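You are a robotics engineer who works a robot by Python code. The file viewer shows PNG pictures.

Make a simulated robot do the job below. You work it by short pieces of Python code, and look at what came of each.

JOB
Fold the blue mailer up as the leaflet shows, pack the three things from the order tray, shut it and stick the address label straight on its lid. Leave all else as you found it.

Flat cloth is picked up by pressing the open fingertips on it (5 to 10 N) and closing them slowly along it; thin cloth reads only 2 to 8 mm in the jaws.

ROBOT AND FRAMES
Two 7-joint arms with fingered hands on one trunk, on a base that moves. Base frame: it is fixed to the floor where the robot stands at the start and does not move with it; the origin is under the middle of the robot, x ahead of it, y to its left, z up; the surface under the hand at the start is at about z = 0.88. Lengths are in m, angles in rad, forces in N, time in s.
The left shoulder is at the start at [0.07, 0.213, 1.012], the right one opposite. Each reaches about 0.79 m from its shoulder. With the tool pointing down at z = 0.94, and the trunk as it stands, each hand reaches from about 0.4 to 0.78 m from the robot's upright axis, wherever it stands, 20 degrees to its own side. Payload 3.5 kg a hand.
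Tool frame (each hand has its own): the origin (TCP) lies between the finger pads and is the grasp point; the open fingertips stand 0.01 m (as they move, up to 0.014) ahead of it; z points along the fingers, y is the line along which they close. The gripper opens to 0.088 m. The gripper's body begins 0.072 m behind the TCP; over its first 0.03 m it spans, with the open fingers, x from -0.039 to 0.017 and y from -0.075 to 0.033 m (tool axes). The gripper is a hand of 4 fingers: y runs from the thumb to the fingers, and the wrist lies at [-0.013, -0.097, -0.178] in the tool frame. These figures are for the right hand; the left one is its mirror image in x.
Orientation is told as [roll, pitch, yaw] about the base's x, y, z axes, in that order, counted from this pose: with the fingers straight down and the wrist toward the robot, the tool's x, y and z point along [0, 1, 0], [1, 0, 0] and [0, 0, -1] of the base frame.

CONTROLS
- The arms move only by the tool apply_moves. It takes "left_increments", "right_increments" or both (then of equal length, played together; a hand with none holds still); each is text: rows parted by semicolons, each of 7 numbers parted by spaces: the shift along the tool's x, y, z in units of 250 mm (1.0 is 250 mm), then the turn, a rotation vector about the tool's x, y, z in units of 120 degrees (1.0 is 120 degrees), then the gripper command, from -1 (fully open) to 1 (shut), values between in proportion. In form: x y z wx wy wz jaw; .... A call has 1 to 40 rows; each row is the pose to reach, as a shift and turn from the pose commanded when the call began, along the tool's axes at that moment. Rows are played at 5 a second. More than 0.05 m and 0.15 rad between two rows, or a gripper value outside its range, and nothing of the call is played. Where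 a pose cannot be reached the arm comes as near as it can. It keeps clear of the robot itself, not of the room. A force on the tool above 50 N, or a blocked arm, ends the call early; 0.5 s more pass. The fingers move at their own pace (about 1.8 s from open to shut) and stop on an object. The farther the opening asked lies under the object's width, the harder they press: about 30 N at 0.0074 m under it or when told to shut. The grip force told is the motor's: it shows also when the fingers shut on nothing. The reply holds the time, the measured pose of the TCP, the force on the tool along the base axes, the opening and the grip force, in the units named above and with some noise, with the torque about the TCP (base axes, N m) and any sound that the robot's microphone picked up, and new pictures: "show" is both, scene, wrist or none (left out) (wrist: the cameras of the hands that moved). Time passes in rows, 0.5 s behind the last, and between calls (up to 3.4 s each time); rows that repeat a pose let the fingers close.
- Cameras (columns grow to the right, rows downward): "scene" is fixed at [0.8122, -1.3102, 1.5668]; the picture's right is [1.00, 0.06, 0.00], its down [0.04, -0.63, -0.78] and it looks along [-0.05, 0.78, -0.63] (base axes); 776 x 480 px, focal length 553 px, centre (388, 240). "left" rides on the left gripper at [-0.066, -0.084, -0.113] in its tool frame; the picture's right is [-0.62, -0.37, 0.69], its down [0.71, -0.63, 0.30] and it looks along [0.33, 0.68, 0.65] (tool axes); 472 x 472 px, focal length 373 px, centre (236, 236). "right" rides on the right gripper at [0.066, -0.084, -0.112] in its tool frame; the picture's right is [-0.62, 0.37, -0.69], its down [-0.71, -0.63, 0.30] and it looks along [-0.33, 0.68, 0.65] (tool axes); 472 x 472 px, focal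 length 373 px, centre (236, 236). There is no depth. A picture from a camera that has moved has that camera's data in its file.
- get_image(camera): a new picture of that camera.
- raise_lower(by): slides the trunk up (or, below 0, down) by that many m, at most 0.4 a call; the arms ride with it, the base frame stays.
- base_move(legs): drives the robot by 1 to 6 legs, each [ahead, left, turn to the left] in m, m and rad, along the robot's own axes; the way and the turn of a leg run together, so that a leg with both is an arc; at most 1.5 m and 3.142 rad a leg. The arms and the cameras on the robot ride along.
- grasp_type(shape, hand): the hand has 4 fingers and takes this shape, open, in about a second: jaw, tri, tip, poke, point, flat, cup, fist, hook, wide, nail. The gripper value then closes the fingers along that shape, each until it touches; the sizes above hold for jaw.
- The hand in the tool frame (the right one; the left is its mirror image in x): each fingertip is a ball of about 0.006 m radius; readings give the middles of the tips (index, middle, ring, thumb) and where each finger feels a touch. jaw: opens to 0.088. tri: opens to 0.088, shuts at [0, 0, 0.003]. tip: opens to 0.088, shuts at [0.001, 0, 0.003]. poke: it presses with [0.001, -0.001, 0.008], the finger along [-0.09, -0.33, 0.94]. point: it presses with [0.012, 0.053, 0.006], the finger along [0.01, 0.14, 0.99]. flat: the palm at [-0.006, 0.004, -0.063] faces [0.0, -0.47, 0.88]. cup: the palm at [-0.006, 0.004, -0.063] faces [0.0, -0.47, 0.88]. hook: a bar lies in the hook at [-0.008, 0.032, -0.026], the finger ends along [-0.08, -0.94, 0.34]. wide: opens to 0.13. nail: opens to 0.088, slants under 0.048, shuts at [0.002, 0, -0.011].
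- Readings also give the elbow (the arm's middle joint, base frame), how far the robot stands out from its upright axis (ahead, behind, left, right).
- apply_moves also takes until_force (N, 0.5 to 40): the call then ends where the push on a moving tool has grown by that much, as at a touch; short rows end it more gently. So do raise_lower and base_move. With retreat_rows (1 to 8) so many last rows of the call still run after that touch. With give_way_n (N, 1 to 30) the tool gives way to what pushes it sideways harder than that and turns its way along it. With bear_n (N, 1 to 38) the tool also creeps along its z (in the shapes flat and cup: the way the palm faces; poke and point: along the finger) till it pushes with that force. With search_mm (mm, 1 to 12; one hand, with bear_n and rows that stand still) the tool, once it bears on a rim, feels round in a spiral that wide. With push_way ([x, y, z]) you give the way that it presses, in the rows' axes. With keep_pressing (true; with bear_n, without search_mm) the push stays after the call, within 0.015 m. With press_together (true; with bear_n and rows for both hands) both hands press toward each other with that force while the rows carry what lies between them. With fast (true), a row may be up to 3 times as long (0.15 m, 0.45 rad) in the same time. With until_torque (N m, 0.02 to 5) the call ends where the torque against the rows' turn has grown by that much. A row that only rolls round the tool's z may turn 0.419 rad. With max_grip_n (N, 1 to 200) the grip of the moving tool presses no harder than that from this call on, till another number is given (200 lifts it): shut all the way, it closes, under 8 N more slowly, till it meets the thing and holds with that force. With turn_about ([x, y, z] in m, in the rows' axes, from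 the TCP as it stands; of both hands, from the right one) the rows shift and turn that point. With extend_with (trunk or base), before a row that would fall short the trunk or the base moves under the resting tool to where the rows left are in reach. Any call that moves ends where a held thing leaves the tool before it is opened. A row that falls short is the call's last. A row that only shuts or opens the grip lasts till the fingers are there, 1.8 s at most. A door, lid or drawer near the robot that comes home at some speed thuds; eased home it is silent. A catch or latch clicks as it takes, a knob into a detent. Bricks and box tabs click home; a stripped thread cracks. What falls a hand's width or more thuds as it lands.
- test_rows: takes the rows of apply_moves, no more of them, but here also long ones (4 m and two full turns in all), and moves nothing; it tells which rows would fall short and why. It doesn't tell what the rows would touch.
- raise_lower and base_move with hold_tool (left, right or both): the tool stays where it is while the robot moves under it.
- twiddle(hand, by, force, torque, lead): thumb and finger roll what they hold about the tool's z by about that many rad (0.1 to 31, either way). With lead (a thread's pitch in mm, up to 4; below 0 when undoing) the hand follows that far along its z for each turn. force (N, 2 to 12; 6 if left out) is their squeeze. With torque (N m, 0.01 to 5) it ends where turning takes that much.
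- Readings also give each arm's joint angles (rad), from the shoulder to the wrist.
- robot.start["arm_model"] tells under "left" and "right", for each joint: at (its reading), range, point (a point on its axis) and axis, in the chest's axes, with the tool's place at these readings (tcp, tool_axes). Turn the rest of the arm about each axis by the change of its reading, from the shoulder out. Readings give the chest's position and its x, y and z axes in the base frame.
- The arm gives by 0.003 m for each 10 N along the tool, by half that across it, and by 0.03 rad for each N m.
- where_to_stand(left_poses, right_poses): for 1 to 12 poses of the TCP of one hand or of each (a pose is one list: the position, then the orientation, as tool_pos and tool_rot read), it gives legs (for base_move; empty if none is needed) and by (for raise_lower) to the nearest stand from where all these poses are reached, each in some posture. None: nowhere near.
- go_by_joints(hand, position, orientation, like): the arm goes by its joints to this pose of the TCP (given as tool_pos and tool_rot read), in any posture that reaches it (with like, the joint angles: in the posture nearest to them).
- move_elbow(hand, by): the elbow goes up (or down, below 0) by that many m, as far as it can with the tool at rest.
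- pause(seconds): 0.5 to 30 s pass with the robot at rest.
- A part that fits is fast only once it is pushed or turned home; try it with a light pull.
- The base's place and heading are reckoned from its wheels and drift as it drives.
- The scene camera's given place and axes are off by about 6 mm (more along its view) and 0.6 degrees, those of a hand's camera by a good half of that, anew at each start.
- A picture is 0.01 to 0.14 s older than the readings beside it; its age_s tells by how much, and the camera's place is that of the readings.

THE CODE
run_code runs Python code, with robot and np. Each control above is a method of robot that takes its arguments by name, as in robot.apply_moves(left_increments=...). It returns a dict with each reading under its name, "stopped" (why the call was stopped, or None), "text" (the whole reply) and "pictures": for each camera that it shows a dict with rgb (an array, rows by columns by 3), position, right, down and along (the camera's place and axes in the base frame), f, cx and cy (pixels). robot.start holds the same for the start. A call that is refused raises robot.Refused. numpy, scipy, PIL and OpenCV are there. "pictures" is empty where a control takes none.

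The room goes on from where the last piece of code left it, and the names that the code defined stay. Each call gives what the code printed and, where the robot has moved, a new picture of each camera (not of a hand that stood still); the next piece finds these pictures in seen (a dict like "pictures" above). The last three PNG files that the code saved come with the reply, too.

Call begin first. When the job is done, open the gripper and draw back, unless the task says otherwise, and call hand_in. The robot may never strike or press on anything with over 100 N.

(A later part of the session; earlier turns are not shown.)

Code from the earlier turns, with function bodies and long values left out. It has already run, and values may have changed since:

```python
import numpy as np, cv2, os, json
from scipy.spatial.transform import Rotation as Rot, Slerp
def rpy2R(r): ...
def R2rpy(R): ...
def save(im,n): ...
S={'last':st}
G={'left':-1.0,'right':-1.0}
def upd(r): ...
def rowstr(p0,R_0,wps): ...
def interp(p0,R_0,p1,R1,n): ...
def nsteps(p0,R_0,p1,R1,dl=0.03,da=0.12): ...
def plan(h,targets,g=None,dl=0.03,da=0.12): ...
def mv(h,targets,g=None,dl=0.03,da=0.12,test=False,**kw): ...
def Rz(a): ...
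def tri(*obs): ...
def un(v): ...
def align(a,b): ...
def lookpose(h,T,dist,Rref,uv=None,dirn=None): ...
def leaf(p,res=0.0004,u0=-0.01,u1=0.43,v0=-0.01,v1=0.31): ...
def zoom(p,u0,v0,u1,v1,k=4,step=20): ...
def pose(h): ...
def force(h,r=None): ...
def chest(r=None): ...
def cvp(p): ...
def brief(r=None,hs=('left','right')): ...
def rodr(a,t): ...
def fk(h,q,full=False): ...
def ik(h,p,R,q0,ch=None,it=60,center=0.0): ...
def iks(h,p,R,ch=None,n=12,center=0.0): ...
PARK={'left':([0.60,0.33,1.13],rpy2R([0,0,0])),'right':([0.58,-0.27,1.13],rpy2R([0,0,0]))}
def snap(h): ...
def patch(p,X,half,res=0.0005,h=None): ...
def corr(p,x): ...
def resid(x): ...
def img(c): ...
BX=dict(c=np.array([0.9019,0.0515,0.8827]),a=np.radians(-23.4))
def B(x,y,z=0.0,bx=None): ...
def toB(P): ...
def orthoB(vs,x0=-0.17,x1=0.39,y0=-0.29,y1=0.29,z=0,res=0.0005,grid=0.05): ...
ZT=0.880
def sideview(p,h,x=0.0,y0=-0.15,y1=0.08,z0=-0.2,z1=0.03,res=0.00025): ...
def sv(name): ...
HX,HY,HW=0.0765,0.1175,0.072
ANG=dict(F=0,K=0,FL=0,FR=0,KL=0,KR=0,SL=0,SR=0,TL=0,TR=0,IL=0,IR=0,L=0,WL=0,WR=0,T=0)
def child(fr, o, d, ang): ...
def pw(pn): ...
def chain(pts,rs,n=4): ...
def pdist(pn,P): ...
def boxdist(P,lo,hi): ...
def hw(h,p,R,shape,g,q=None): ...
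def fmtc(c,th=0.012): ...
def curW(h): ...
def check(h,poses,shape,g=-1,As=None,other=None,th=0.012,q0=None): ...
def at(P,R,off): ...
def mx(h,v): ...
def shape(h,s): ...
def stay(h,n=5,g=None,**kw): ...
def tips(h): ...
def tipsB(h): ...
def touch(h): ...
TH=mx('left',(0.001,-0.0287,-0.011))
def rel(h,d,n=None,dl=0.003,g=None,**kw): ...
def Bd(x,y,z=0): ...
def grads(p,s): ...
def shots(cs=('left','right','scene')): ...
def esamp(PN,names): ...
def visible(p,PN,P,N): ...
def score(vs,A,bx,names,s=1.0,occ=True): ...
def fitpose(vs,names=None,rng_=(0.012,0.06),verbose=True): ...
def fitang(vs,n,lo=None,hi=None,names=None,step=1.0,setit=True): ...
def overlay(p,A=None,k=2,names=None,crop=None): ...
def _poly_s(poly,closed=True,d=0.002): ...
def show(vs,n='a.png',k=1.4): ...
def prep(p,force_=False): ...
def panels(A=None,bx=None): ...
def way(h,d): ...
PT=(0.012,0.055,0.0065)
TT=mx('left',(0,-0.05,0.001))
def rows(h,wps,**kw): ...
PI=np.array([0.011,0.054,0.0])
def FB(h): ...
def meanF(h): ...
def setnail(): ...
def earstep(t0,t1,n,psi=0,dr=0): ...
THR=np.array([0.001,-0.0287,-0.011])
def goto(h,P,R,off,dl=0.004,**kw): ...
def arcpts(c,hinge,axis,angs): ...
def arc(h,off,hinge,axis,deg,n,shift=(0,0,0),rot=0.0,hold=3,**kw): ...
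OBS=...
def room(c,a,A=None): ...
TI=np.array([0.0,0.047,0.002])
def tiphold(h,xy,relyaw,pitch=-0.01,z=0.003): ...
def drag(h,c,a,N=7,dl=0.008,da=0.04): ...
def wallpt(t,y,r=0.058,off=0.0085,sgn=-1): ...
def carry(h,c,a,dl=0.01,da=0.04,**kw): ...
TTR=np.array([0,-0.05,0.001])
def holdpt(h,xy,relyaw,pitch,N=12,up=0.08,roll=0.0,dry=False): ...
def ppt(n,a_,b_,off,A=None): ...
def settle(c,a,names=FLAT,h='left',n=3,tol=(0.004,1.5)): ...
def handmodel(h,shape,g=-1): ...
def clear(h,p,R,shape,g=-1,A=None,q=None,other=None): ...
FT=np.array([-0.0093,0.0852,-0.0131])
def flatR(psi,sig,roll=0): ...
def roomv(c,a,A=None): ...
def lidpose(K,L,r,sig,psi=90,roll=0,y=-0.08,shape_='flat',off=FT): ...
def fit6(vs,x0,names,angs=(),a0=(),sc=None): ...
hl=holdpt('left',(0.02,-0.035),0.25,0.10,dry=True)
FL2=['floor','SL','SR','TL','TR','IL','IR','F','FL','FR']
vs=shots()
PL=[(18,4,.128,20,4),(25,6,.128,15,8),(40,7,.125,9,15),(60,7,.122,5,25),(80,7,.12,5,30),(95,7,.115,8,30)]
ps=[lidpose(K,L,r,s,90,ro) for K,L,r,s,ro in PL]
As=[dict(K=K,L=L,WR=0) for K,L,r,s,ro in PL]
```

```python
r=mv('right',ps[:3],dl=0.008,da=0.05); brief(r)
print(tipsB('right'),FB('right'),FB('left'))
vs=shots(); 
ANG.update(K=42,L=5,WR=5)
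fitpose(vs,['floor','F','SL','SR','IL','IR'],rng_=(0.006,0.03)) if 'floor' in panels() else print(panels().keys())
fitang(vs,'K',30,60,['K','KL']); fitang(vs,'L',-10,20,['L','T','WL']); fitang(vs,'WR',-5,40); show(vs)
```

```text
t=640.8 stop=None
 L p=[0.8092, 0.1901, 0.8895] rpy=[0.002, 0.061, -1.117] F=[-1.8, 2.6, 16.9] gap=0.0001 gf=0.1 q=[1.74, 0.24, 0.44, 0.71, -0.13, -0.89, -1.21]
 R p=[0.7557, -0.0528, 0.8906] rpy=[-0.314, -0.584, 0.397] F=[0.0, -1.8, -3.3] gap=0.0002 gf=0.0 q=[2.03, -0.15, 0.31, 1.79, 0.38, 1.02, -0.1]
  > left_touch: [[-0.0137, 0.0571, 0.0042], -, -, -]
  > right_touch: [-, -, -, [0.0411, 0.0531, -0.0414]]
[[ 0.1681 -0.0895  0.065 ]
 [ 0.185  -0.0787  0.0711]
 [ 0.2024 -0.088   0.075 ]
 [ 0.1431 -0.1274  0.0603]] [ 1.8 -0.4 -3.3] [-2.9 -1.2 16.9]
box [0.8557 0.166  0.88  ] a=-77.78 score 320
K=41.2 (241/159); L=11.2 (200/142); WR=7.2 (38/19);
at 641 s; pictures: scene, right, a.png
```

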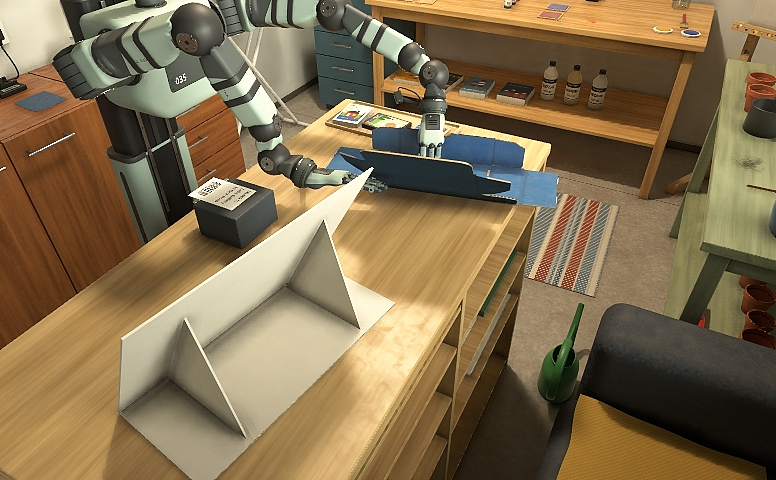

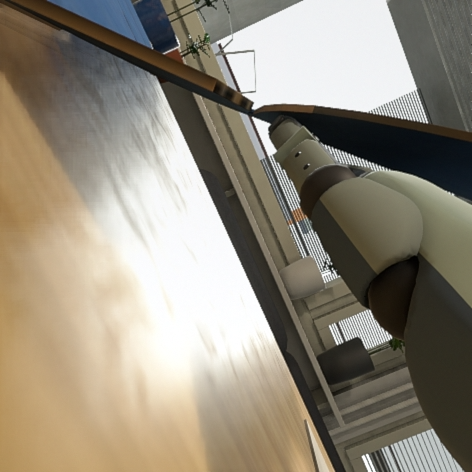

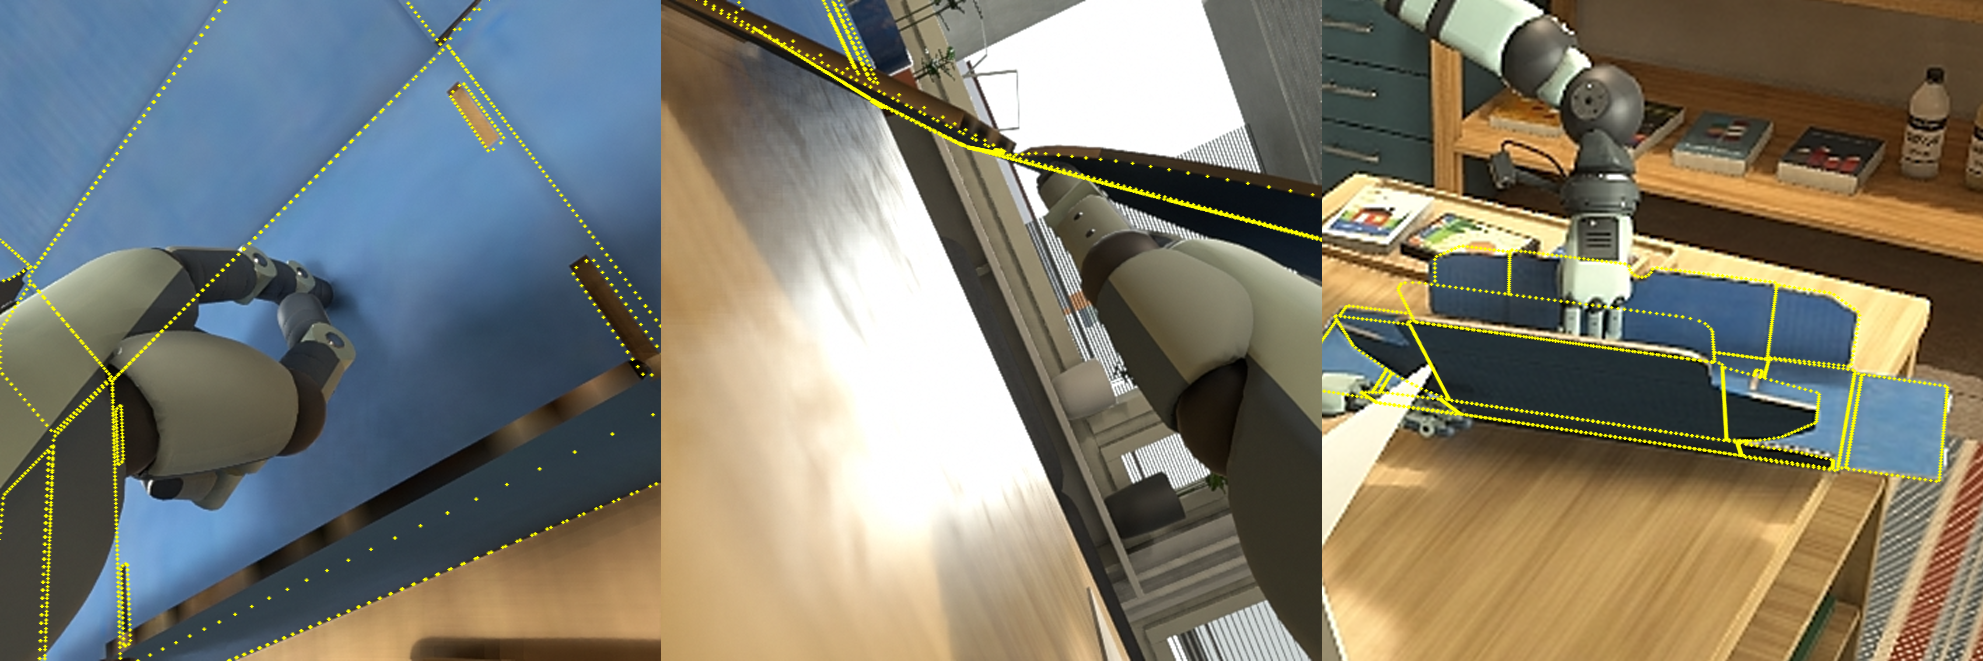

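```python
fitang(vs,'L',-15,8,['L','T','WL']); fitang(vs,'K',30,50,['K','KL','L','T','WL']); fitang(vs,'WR',-5,40); show(vs,'b.png')
PL=[(60,3,.122,5,25),(80,3,.12,5,30)]
ps=[lidpose(K,L,r,s,90,ro,y=-0.07) for K,L,r,s,ro in PL]
r=mv('right',ps,dl=0.008,da=0.05); brief(r)
print(tipsB('right'),FB('right'),FB('left'))
vs=shots(); 
ANG.update(K=80,L=2,WR=5)
fitpose(vs,['floor','F','SL','SR','IL','IR'],rng_=(0.006,0.03))
fitang(vs,'K',65,95,['K','KL','L','T','WL']); fitang(vs,'L',-10,20,['L','T','WL']); fitang(vs,'WR',-5,40); show(vs)
```

```text
L=6.2 (194/142); K=41.2 (423/276); WR=11.5 (38/15); t=643.1 stop=None
 L p=[0.8091, 0.19, 0.8896] rpy=[0.002, 0.061, -1.116] F=[-0.8, 2.9, 17.1] gap=0.0001 gf=0.1 q=[1.75, 0.24, 0.44, 0.71, -0.13, -0.89, -1.21]
 R p=[0.7645, -0.0164, 0.9378] rpy=[-0.638, -0.585, 0.599] F=[0.3, -3.0, 0.1] gap=0.0002 gf=0.0 q=[2.03, -0.18, 0.55, 1.73, 0.78, 1.02, -0.2]
  > left_touch: [[-0.0134, 0.0566, 0.0046], -, -, -]
  > right_touch: [-, -, -, [0.0401, 0.053, -0.0403]]
[[ 0.1181 -0.0777  0.1089]
 [ 0.1347 -0.0681  0.119 ]
 [ 0.1507 -0.0766  0.1273]
 [ 0.0986 -0.1164  0.0943]] [ 3.  -0.3  0.1] [-3.  -0.2 17.1]
box [0.8558 0.1665 0.88  ] a=-77.22 score 281
K=83.5 (425/205); L=-2.2 (277/118); WR=3.0 (42/24);
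at 643 s; pictures: scene, right, b.png, a.png
```

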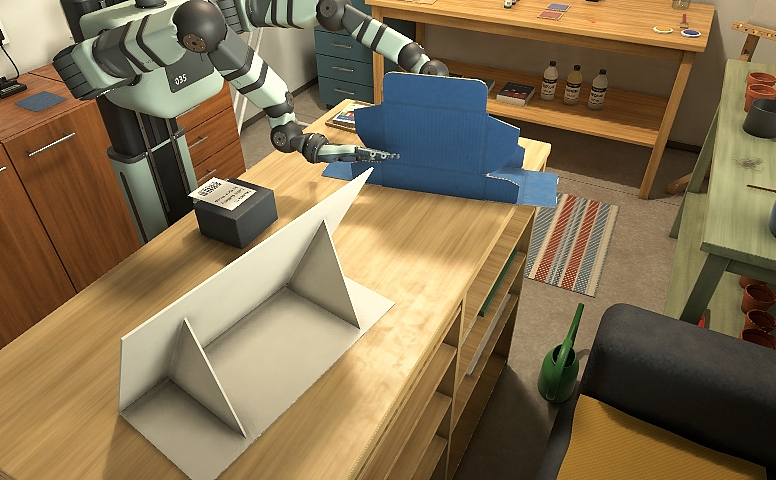

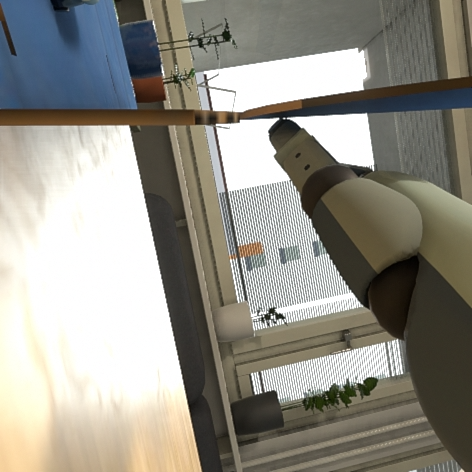

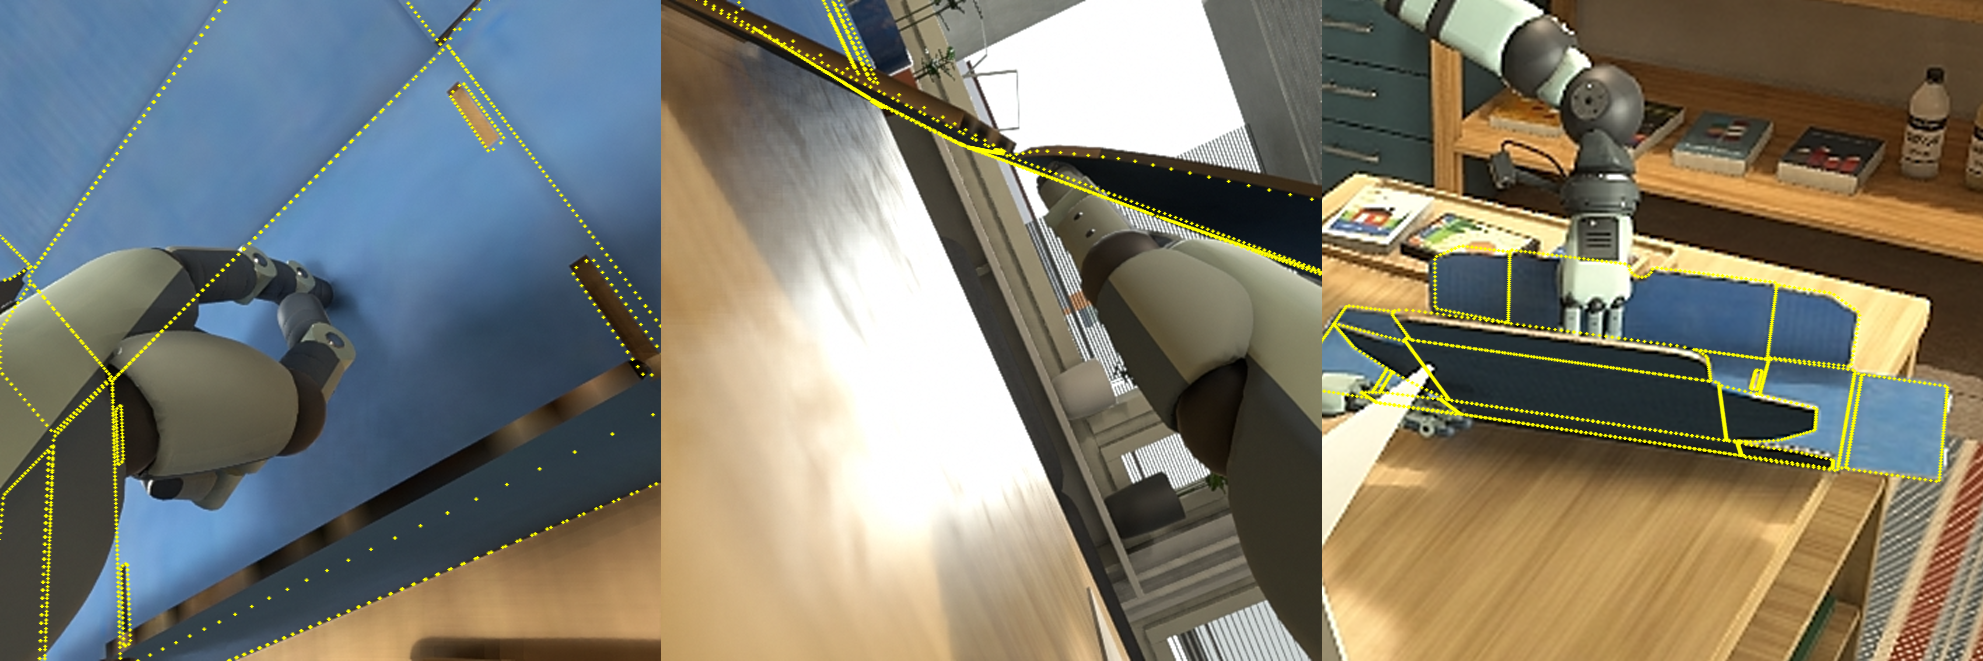

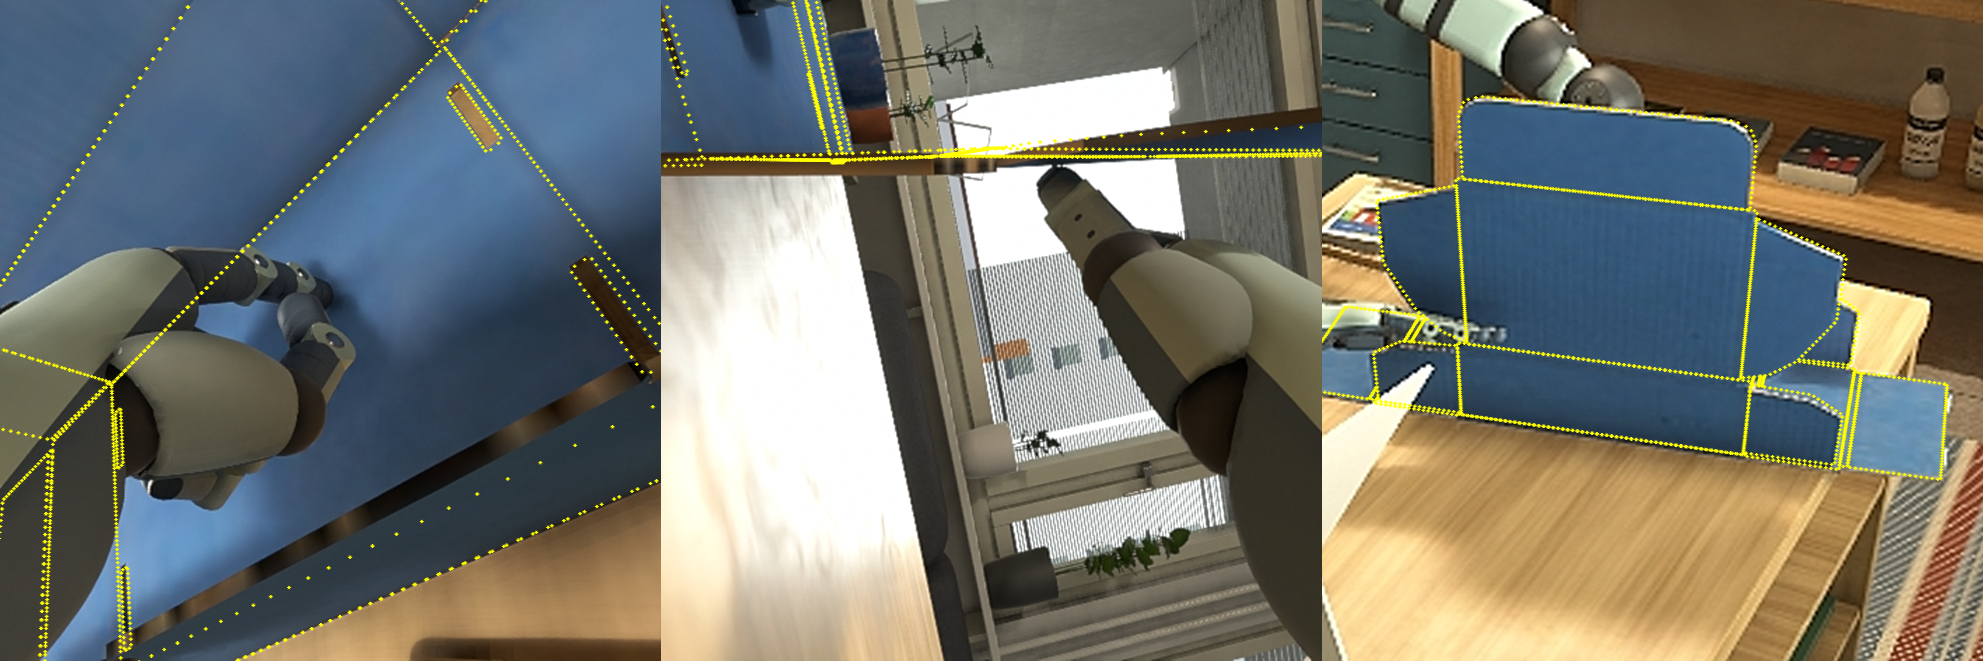

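```python
A128=dict(K=128,L=3,WR=3)
q0=np.array(S['last']['left_joint angles'])
for x in (0.02,0.0,-0.015,-0.03):
  for pitch in (0.1,-0.05,-0.2,-0.35):
    for ry in (0.25,):
        p,R=holdpt('left',(x,-0.034),ry,pitch,dry=True)
        q,e,_=ik('left',p,R,q0,it=40,center=0.1)
        c=clear('left',p,R,'point',-1,A128,q)
        c={k:v for k,v in c.items() if not(k[0]=='index' and k[1] in('floor','table'))}
        print(x,pitch,ry,'e%.3f'%e,np.round(q,1).tolist(),fmtc(c,0.012))
```

```text
0.02 0.1 0.25 e0.000 [1.7, 0.2, 0.4, 0.6, -0.1, -0.9, -1.2] wrist/T:-26 arm/T:-24 wrist/L:-7 palm/L:2 index/L:3 mid/L:9 index/K:11
0.02 -0.05 0.25 e0.000 [1.7, 0.3, 0.5, 0.7, -0.2, -0.8, -1.2] thumb/F:4 palm/F:7 wrist/T:9 arm/T:11
0.02 -0.2 0.25 e0.000 [1.6, 0.4, 0.6, 0.8, -0.3, -0.8, -1.3] palm/F:-8 thumb/F:-7 thumb/floor:9
0.02 -0.35 0.25 e0.000 [1.5, 0.5, 0.7, 0.7, -0.4, -0.8, -1.3] palm/F:-15 thumb/F:-12 thumb/floor:2 thumb/table:6 mid/floor:7 mid/table:12 mid/F:12
0.0 0.1 0.25 e0.000 [1.8, 0.2, 0.4, 0.7, -0.1, -0.9, -1.2] wrist/T:-11 arm/T:-9 thumb/F:2 wrist/L:8 mid/F:11
0.0 -0.05 0.25 e0.000 [1.7, 0.4, 0.5, 0.8, -0.2, -0.8, -1.2] thumb/F:-11 mid/F:3 palm/F:5
0.0 -0.2 0.25 e0.000 [1.7, 0.4, 0.6, 0.8, -0.3, -0.8, -1.3] thumb/F:-12 palm/F:-9 mid/F:-3 thumb/floor:9
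0.0 -0.35 0.25 e0.000 [1.5, 0.5, 0.7, 0.7, -0.4, -0.8, -1.3] palm/F:-13 thumb/F:-11 mid/F:-7 thumb/floor:2 thumb/table:6 mid/floor:7 mid/table:12
-0.015 0.1 0.25 e0.000 [1.8, 0.3, 0.4, 0.7, -0.1, -0.9, -1.2] thumb/F:-11 mid/F:-4 wrist/T:1 arm/T:3 palm/F:11
-0.015 -0.05 0.25 e0.000 [1.7, 0.4, 0.5, 0.8, -0.2, -0.9, -1.2] thumb/F:-10 mid/F:-7 palm/F:-1
-0.015 -0.2 0.25 e0.000 [1.7, 0.5, 0.6, 0.8, -0.3, -0.8, -1.3] palm/F:-13 thumb/F:-10 mid/F:-7 thumb/floor:9
-0.015 -0.35 0.25 e0.000 [1.5, 0.5, 0.7, 0.7, -0.4, -0.8, -1.3] palm/F:-11 thumb/F:-8 mid/F:-7 thumb/floor:2 thumb/table:6 thumb/tray:6 mid/tray:7 index/F:7 thumb/things:8 mid/floor:8 mid/table:12
-0.03 0.1 0.25 e0.000 [1.8, 0.3, 0.4, 0.7, -0.1, -0.9, -1.2] thumb/F:-9 mid/F:-7 palm/F:3
-0.03 -0.05 0.25 e0.000 [1.7, 0.4, 0.5, 0.8, -0.2, -0.9, -1.3] thumb/F:-9 palm/F:-7 mid/F:-7 index/F:12
-0.03 -0.2 0.25 e0.000 [1.7, 0.5, 0.6, 0.8, -0.3, -0.8, -1.3] palm/F:-12 mid/F:-8 thumb/F:-6 index/F:1 mid/tray:8 thumb/floor:9 thumb/tray:10 thumb/things:11
-0.03 -0.35 0.25 e0.000 [1.5, 0.5, 0.7, 0.7, -0.5, -0.9, -1.3] index/F:-8 mid/F:-8 thumb/F:-8 palm/F:-3 thumb/things:-2 mid/tray:-1 thumb/tray:1 thumb/floor:2 mid/things:3 thumb/table:6 mid/table:12 mid/floor:12
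at 643 s; pictures: none, as the robot has not moved
```

```python
FTH=np.array([0.0342,0.0476,-0.0388])
p,R=pose('right'); c=p+R@FTH; print(toB(c))
hK=B(HX,0,0.002); axK=Bd(0,-1,0)
hpL=holdpt('left',(0.02,-0.034),0.25,-0.04,dry=True)
qL,e,_=ik('left',*hpL,q0,it=40,center=0.1); WL_=hw('left',*hpL,'point',-1,qL)
for rot in (0.3,0.6,1.0):
    ps=[];As=[]
    for d in (10,20,30,45):
        P=arcpts(c,hK,axK,[d])[0]+Bd(0,0.012,0)*min(1,d/20)
        ps.append(at(P,Rot.from_rotvec(axK*np.radians(d*rot)).as_matrix()@R,FTH)); As.append(dict(K=83.5+d,L=0,WR=3))
    print('rot',rot); check('right',ps,'flat',As=As,other=WL_,th=0.015)
print(tipsB('left')[0], toB(pose('left')[0]+pose('left')[1]@mx('left',PT)))
```

```text
[ 0.09874809 -0.11674208  0.09308746]
rot 0.3
0 ok  [1.9, -0.0, 0.8, 1.7, 0.8, 1.1, -0.5] thumb/WR:4 thumb/L:5
1 ok  [1.8, 0.0, 0.9, 1.6, 0.8, 1.1, -0.7] thumb/L:4 thumb/WR:5
2 ok  [1.8, 0.0, 1.0, 1.6, 0.8, 1.2, -0.9] thumb/L:4 thumb/WR:5
3 ok  [1.7, 0.0, 1.1, 1.5, 0.8, 1.3, -1.1] thumb/L:4 thumb/WR:4 cam/IR:14
rot 0.6
0 ok  [1.9, -0.0, 0.8, 1.7, 0.8, 1.1, -0.6] thumb/WR:4 thumb/L:5
1 ok  [1.8, 0.0, 0.9, 1.6, 0.9, 1.2, -0.8] thumb/L:4 thumb/WR:5
2 ok  [1.7, 0.0, 1.1, 1.6, 0.9, 1.2, -1.0] thumb/L:4 thumb/WR:5
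3 ok  [1.6, -0.0, 1.2, 1.5, 0.9, 1.3, -1.3] thumb/L:4 thumb/WR:4 cam/IR:11 cam/table:14
rot 1.0
0 ok  [1.9, -0.0, 0.8, 1.7, 0.9, 1.1, -0.6] thumb/WR:4 thumb/L:5
1 ok  [1.8, -0.0, 1.0, 1.6, 1.0, 1.2, -0.9] thumb/L:4 thumb/WR:5
2 ok  [1.7, 0.0, 1.1, 1.5, 1.0, 1.3, -1.2] thumb/L:4 thumb/WR:5
3 ok  [1.6, -0.1, 1.2, 1.5, 1.0, 1.4, -1.6] thumb/L:4 thumb/WR:4 cam/IR:13
[ 0.0214 -0.0398  0.0061] [ 0.02256537 -0.03950751 -0.00026477]
at 643 s; pictures: none, as the robot has not moved
```

```python
pl,Rl=pose('left'); cl=pl+Rl@mx('left',PI)
R1=rpy2R([0,-0.04,R2rpy(Rl)[2]])
w=[at(cl,Rr,mx('left',PI)) for _,Rr in interp(pl,Rl,pl,R1,4)]
r=rows('left',w+[w[-1]]*6,bear_n=18,keep_pressing=True); brief(r,('left',)); print(tipsB('left'))
r=arc('right',FTH,hK,axK,28,10,shift=Bd(0,0.012,0),rot=0.15); brief(r)
print(tipsB('right'),FB('right'),FB('left'))
vs=shots(); 
ANG.update(K=111,L=0,WR=3)
fitpose(vs,['floor','F','SL','SR','IL','IR'],rng_=(0.006,0.03))
fitang(vs,'K',100,120,['K','KL','L','T','WL']); fitang(vs,'L',-8,12,['L','T','WL']); fitang(vs,'WR',-5,40); show(vs)
```

```text
t=645.6 stop=None
 L p=[0.81, 0.1903, 0.8834] rpy=[0.005, -0.042, -1.116] F=[-0.6, 3.9, 18.4] gap=0.0001 gf=0.1 q=[1.72, 0.31, 0.5, 0.76, -0.2, -0.83, -1.23]
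  > left_mean force: [0.13, 3.76, 17.09]
  > left_touch: [[-0.0139, 0.0574, 0.0038], -, -, -]
  > right_mean force: [-0.33, -1.79, -0.55]
  > right_touch: [-, -, -, [0.0347, 0.0556, -0.0408]]
[[ 0.0213 -0.0389  0.0054]
 [-0.0427 -0.0333  0.0519]
 [-0.0482 -0.0211  0.0556]
 [-0.0071 -0.0487  0.0271]]
t=648.9 stop=None
 L p=[0.811, 0.1895, 0.8847] rpy=[0.006, -0.042, -1.12] F=[-1.3, 3.4, 19.1] gap=0.0001 gf=0.1 q=[1.73, 0.31, 0.5, 0.76, -0.2, -0.83, -1.23]
 R p=[0.7663, 0.0285, 0.9429] rpy=[-0.713, -0.556, 0.643] F=[1.0, -1.4, 0.3] gap=0.0002 gf=0.1 q=[1.96, -0.22, 0.69, 1.6, 0.91, 0.99, -0.3]
  > left_mean force: [-0.36, 2.68, 18.08]
  > left_touch: [[-0.0142, 0.0552, 0.0042], -, -, -]
  > right_mean force: [-0.5, -2.04, 0.48]
  > right_touch: [-, -, -, [0.0322, 0.0503, -0.0431]]
[[ 0.0721 -0.0686  0.1108]
 [ 0.0867 -0.059   0.1214]
 [ 0.1022 -0.0668  0.1308]
 [ 0.0599 -0.1042  0.101 ]] [1.6 0.7 0.3] [-3.6 -0.5 19.1]
box [0.8601 0.1665 0.88  ] a=-77.80 score 277
K=106.5 (390/234); L=0.0 (224/126); WR=-2.8 (24/14);
at 649 s; pictures: scene, right, left, a.png
```

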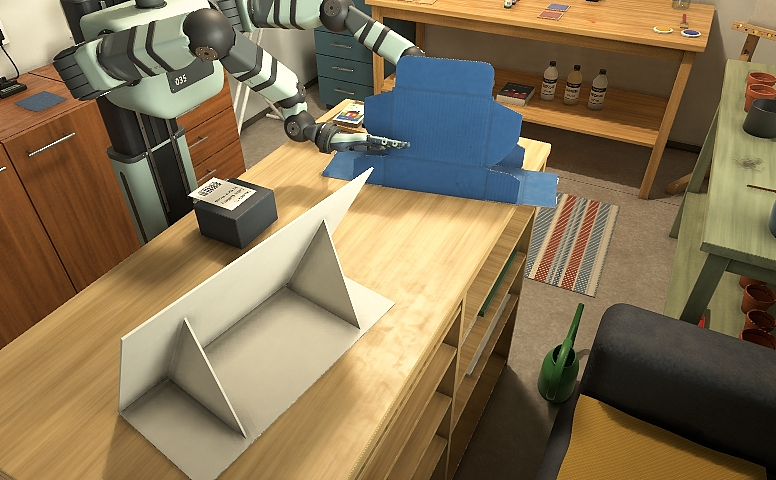

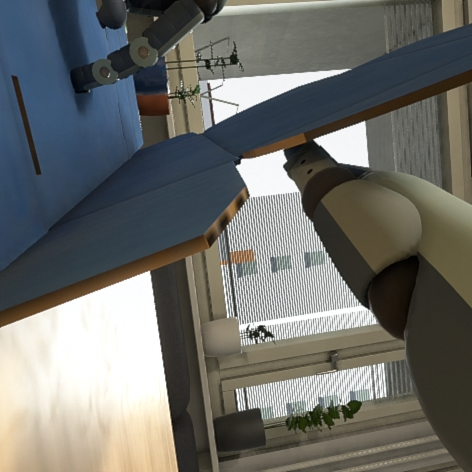

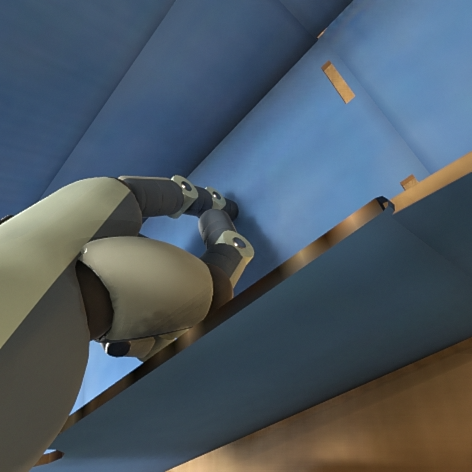

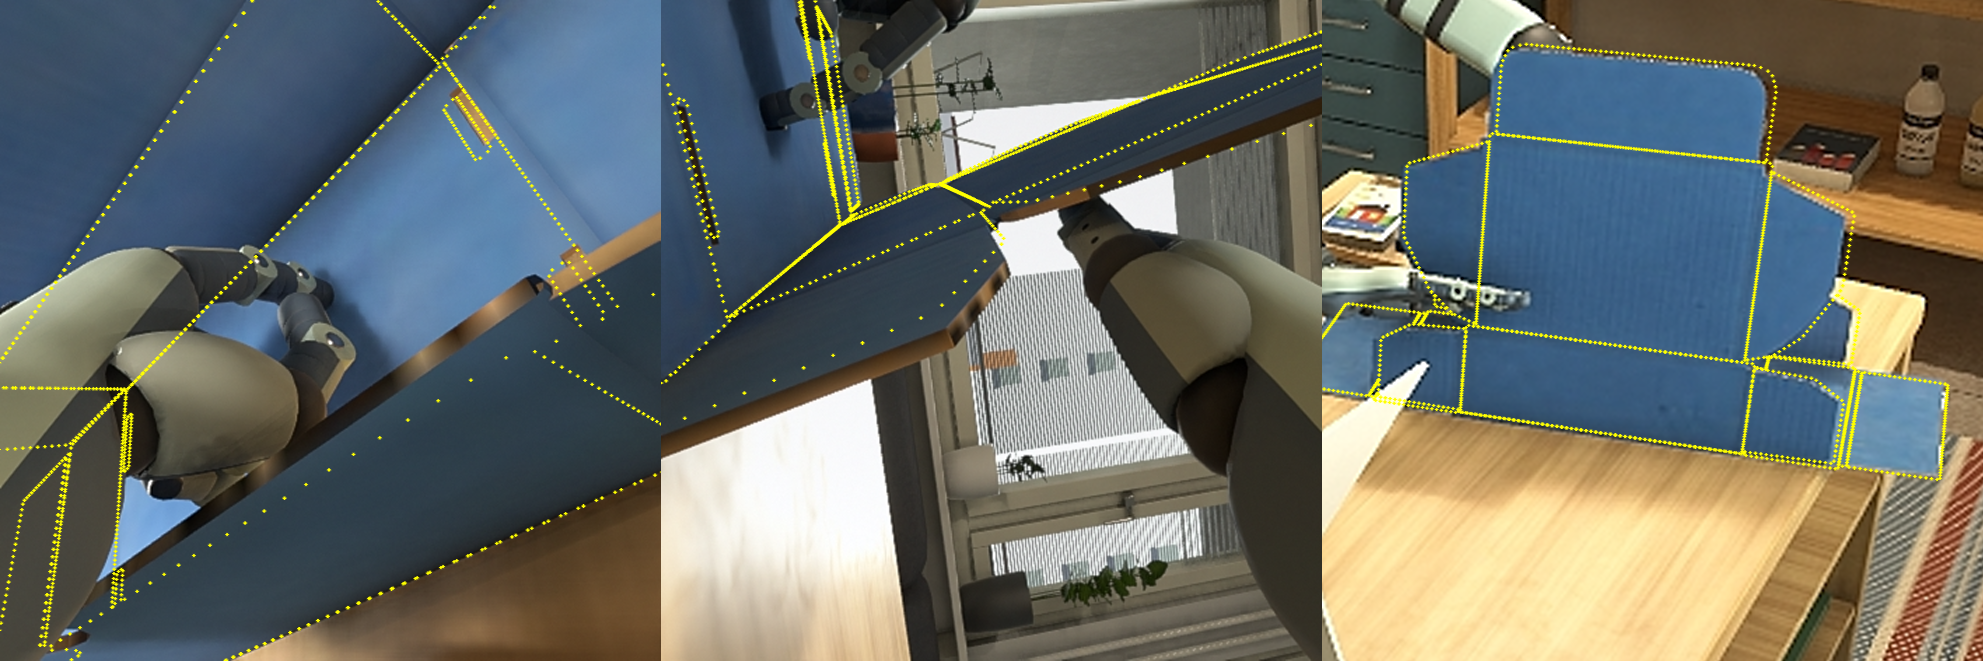

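```python
BX.update(c=np.array([0.8557,0.166,ZT]),a=np.radians(-77.6))
hK=B(HX,0,0.002); axK=Bd(0,-1,0)
print(S['last']['right_fingertips'])
r=arc('right',FTH,hK,axK,21,9,rot=0.15); brief(r)
print(tipsB('right'),FB('right'),FB('left'))
vs=shots(); 
ANG.update(K=126,L=0,WR=3)
fitang(vs,'K',115,135,['K','KL','L','T','WL']); fitang(vs,'L',-8,12,['L','T','WL']); show(vs)
```

```text
[[0.0092, 0.0782, -0.0182], [-0.0088, 0.0862, -0.0126], [-0.027, 0.0797, -0.0169], [0.0245, 0.0497, -0.0397]]
t=651.8 stop=None
 L p=[0.8108, 0.1899, 0.8844] rpy=[0.005, -0.044, -1.116] F=[0.1, 2.5, 19.1] gap=0.0001 gf=0.0 q=[1.72, 0.31, 0.5, 0.75, -0.2, -0.83, -1.23]
 R p=[0.7605, 0.0572, 0.9301] rpy=[-0.77, -0.528, 0.668] F=[1.5, -1.3, 2.2] gap=0.0002 gf=0.0 q=[1.84, -0.24, 0.82, 1.48, 1.0, 1.04, -0.44]
  > left_mean force: [0.26, 2.61, 18.74]
  > left_touch: [[-0.0141, 0.0566, 0.0041], -, -, -]
  > right_mean force: [-0.26, -1.87, 1.6]
  > right_touch: [-, -, -, [0.0351, 0.0484, -0.0429]]
[[ 0.0413 -0.0669  0.0952]
 [ 0.0545 -0.0573  0.1066]
 [ 0.0694 -0.0651  0.117 ]
 [ 0.0263 -0.1026  0.0821]] [1.6 1.2 2.2] [-2.5  0.6 19.1]
K=128.0 (263/178); L=0.5 (162/122);
at 652 s; pictures: scene, right, a.png
```

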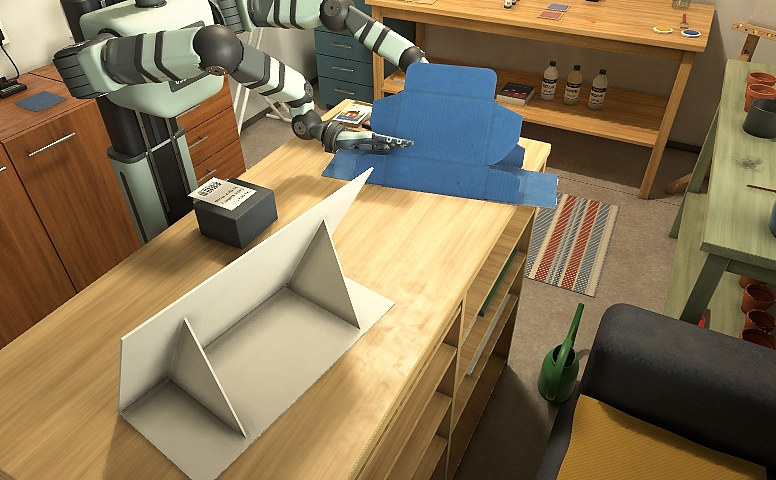

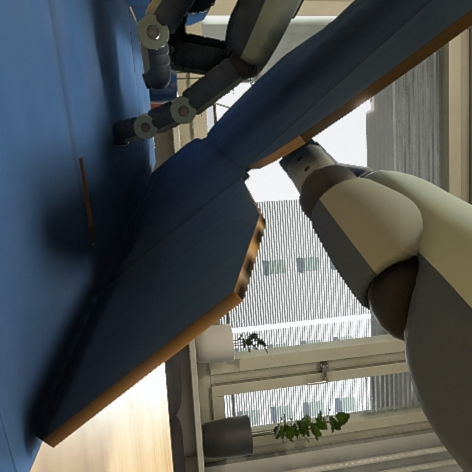

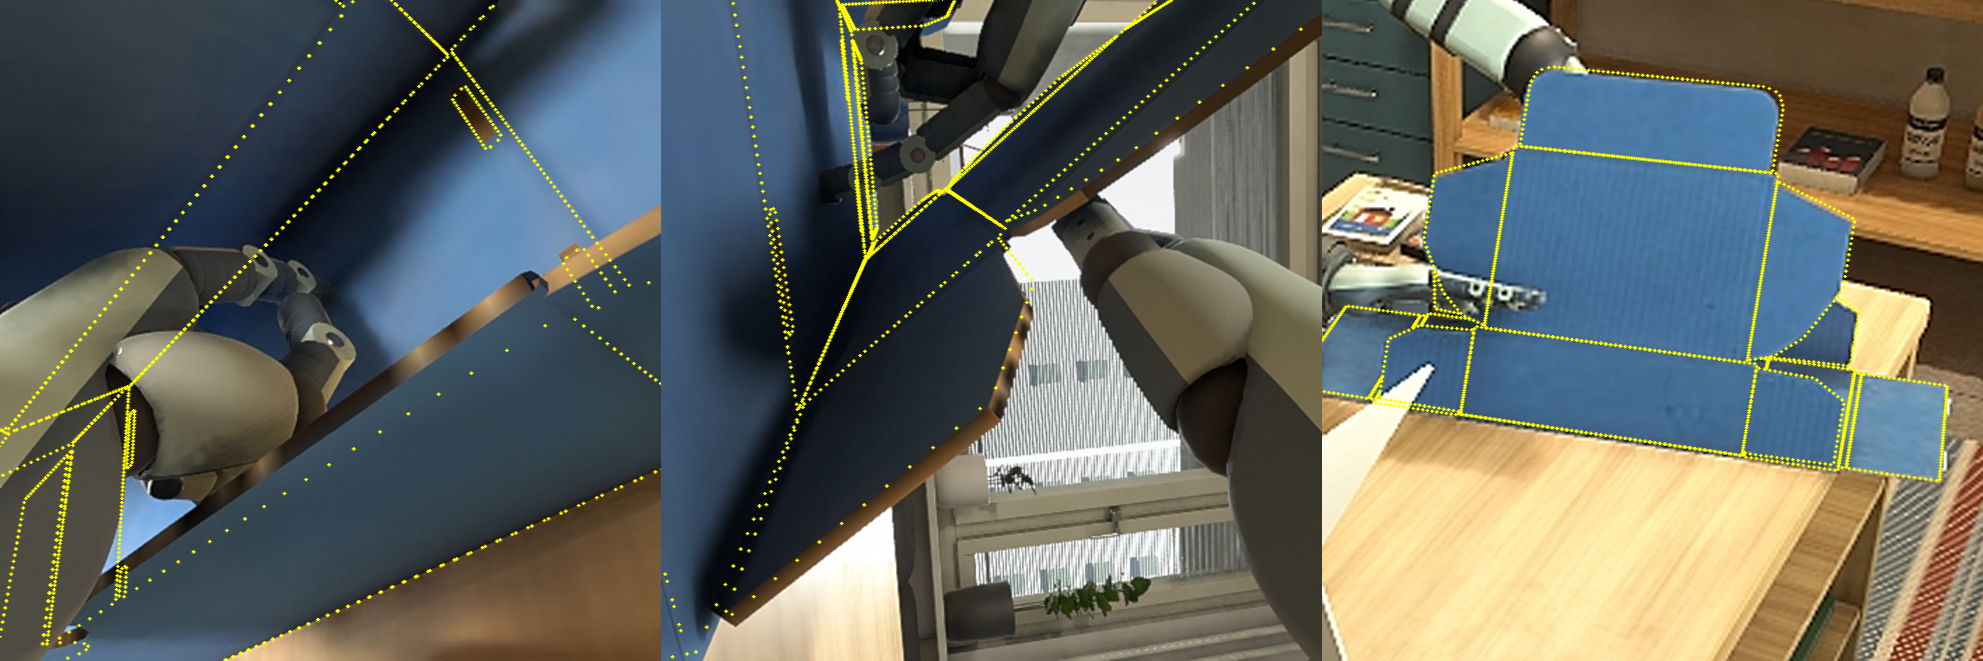

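```python
r=arc('right',FTH,hK,axK,-55,14,rot=0.15); brief(r)
vs=shots(); 
ANG.update(K=85,L=0,WR=3)
fitang(vs,'K',70,100,['K','KL','L','T','WL']); fitang(vs,'L',-8,12,['L','T','WL']); fitang(vs,'F',80,100); fitang(vs,'KR',-15,15); fitang(vs,'KL',-15,15); fitang(vs,'WR',-10,15); show(vs)
```

```text
t=656.0 stop=None
 L p=[0.8111, 0.1895, 0.8844] rpy=[0.005, -0.044, -1.118] F=[-0.8, 2.1, 18.4] gap=0.0806 gf=0.1 q=[1.72, 0.31, 0.5, 0.75, -0.2, -0.83, -1.23]
 R p=[0.78, -0.0208, 0.9328] rpy=[-0.622, -0.587, 0.588] F=[-0.3, 0.7, 0.0] gap=0.0002 gf=0.0 q=[1.97, -0.05, 0.59, 1.68, 0.61, 1.05, -0.46]
  > left_mean force: [0.04, 2.51, 18.62]
  > left_touch: [[-0.014, 0.0557, 0.0043], -, -, -]
  > right_mean force: [0.08, -0.02, -0.04]
K=86.8 (358/189); L=0.2 (222/126); F=89.5 (35/27); KR=-3.0 (19/12); KL=-1.5 (51/26); WR=3.8 (34/25);
at 656 s; pictures: scene, right, left, a.png
```

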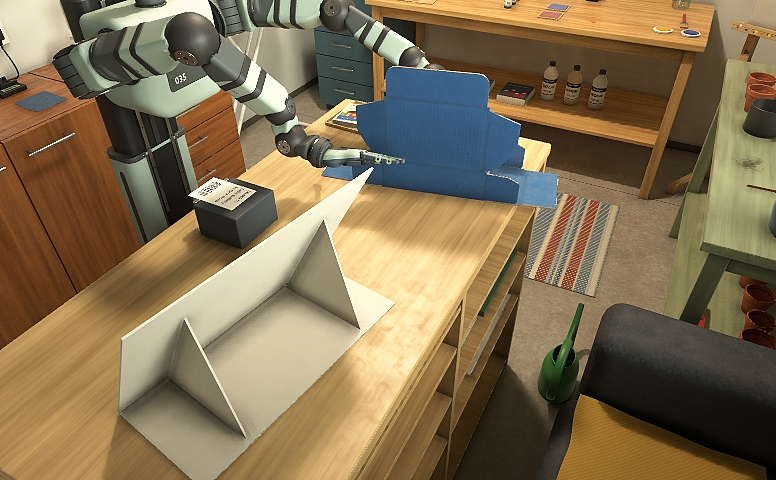

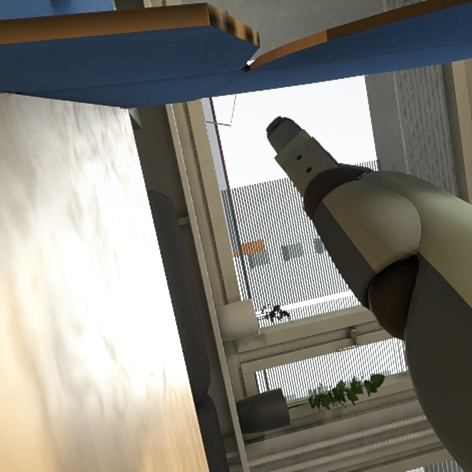

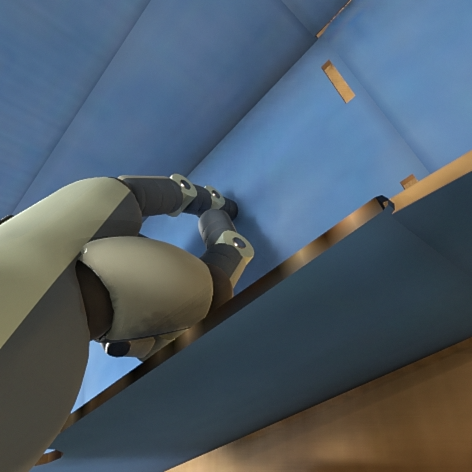

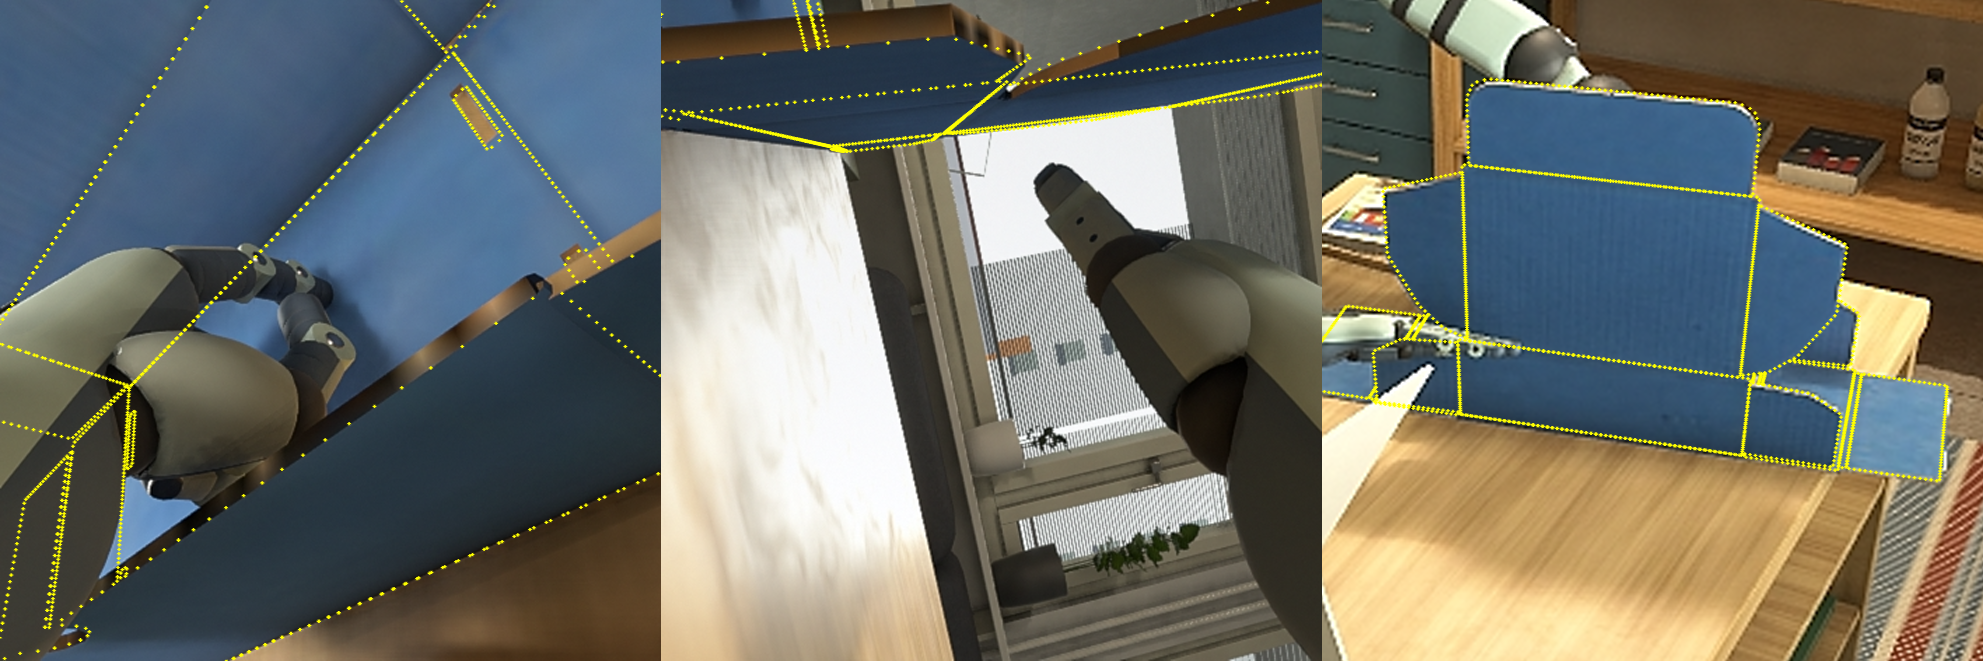

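```python
PN=panels()
for n in ('KR','FR','SR','TR','IR','WR','T','L'):
    (O,R),poly=PN[n]; print(n,np.round(toB(O),4),np.round((Rz(-BX['a'])@R).T,2).tolist(),np.round(poly,4).tolist())
```

```text
KR [ 0.0765 -0.116   0.0026] [[0.05, -1.0, -0.0], [0.06, -0.0, 1.0], [-1.0, -0.05, 0.06]] [[0.0, 0.002], [0.071, 0.003], [0.071, 0.053], [0.046, 0.068], [0.0, 0.07]]
FR [-0.0765 -0.116   0.0026] [[-0.1, -1.0, -0.0], [0.01, 0.0, -1.0], [1.0, -0.1, 0.01]] [[0.0, -0.002], [0.071, -0.003], [0.071, -0.053], [0.046, -0.068], [0.0, -0.07]]
SR [ 0.     -0.1175  0.0026] [[0.0, -1.0, 0.0], [1.0, -0.0, 0.0], [0.0, 0.0, 1.0]] [[0.0, -0.078], [0.0735, -0.078], [0.0735, 0.078], [0.0, 0.078]]
TR [ 0.     -0.191   0.0026] [[0.0, -1.0, 0.0], [1.0, -0.0, 0.0], [0.0, 0.0, 1.0]] [[0.0, -0.073], [0.006, -0.073], [0.006, 0.073], [0.0, 0.073]]
IR [ 0.     -0.197   0.0026] [[0.0, -1.0, 0.0], [1.0, -0.0, 0.0], [0.0, 0.0, 1.0]] [[0.0, -0.073], [0.071, -0.072], [0.071, 0.072], [0.0, 0.073]]
WR [ 0.0806 -0.108   0.0755] [[-0.07, -1.0, 0.0], [0.05, -0.0, 1.0], [-1.0, 0.07, 0.05]] [[0.0, 0.002], [0.02, 0.008], [0.04, 0.025], [0.064, 0.066], [0.064, 0.122], [0.0, 0.145]]
T [0.0885 0.     0.2263] [[0.05, -0.0, 1.0], [-0.0, 1.0, 0.0], [-1.0, 0.0, 0.05]] [[0.0, -0.103], [0.052, -0.103], [0.063, -0.098], [0.067, -0.087], [0.067, 0.087], [0.063, 0.098], [0.052, 0.103], [0.0, 0.103]]
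L [0.0806 0.     0.0755] [[0.05, -0.0, 1.0], [-0.0, 1.0, 0.0], [-1.0, 0.0, 0.05]] [[0.0, -0.108], [0.151, -0.108], [0.151, 0.108], [0.0, 0.108]]
at 656 s; pictures: none, as the robot has not moved
```

```python
def earpt(n,t,r=0.056,z=0.04,off=0.0075):
    (O,R),poly=panels({n:t})[n]; s=np.sign(poly[-1,1])
    return O+R@np.array([r,s*z,-off])
def earpath(h,n,ts,psis,pitch,r=0.056,z=0.04,roll=0):
    out=[]
    for t,ps_ in zip(ts,psis):
        R=rpy2R([roll,pitch,BX['a']+np.radians(ps_)])
        out.append(at(earpt(n,t,r,z),R,mx2(h,PI)))
    return out
mx2=lambda h,v: np.array(v)*([-1,1,1] if h=='left' else [1,1,1])
print(mx('left',PI),mx('right',PI))
ts=[-12,0,30,60,90,115,137]
for pitch in (-0.45,):
  for psis in ([90]*7,[100,100,90,75,60,55,50]):
    print('pitch',pitch,psis)
    check('right',earpath('right','KR',ts,psis,pitch),'point',As=[dict(KR=max(t,0)) for t in ts],other=curW('left'),th=0.015)
```

```text
[-0.011  0.054  0.   ] [0.011 0.054 0.   ]
pitch -0.45 [90, 90, 90, 90, 90, 90, 90]
0 ok  [1.8, 0.2, 1.0, 2.0, 0.8, 1.1, -0.2] index/KR:10 thumb/KR:14
1 ok  [1.8, 0.2, 1.0, 2.0, 0.9, 1.1, -0.1] index/KR:-1 thumb/KR:11
2 ok  [1.7, 0.1, 1.1, 1.9, 1.1, 1.1, -0.0] index/KR:-1
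3 ok  [1.7, 0.1, 1.2, 1.8, 1.0, 1.1, -0.1] index/KR:-1
4 ok  [1.7, 0.0, 1.2, 1.7, 0.9, 1.0, -0.3] index/KR:-1
5 ok  [1.7, 0.1, 1.2, 1.6, 0.8, 1.0, -0.5] index/KR:-1 palm/WR:11 mid/WR:14
6 ok  [1.6, 0.1, 1.2, 1.5, 0.7, 0.9, -0.6] palm/WR:-4 index/KR:-1 mid/KR:-0 mid/WR:0 mid/K:2 mid/L:12
pitch -0.45 [100, 100, 90, 75, 60, 55, 50]
0 ok  [2.0, 0.2, 0.6, 2.0, 0.1, 1.0, -0.6] index/KR:11
1 ok  [2.0, 0.3, 0.7, 2.0, 0.2, 1.0, -0.6] index/KR:-0 thumb/KR:13
2 ok  [1.7, 0.1, 1.2, 1.9, 1.1, 1.1, -0.1] index/KR:-1
3 ok  [1.9, -0.4, 0.9, 1.6, 1.4, 0.7, 0.6] index/KR:-1
4 ERR0.025 [1.7, -0.4, 1.2, 1.2, 1.4, 0.8, 0.4] index/KR:-1
5 ok  [1.1, -0.3, 1.9, 1.0, 0.9, 1.7, -0.7] index/KR:-1
6 ok  [1.2, -0.3, 1.8, 0.9, 0.6, 1.7, -1.0] index/KR:-1
at 656 s; pictures: none, as the robot has not moved
```

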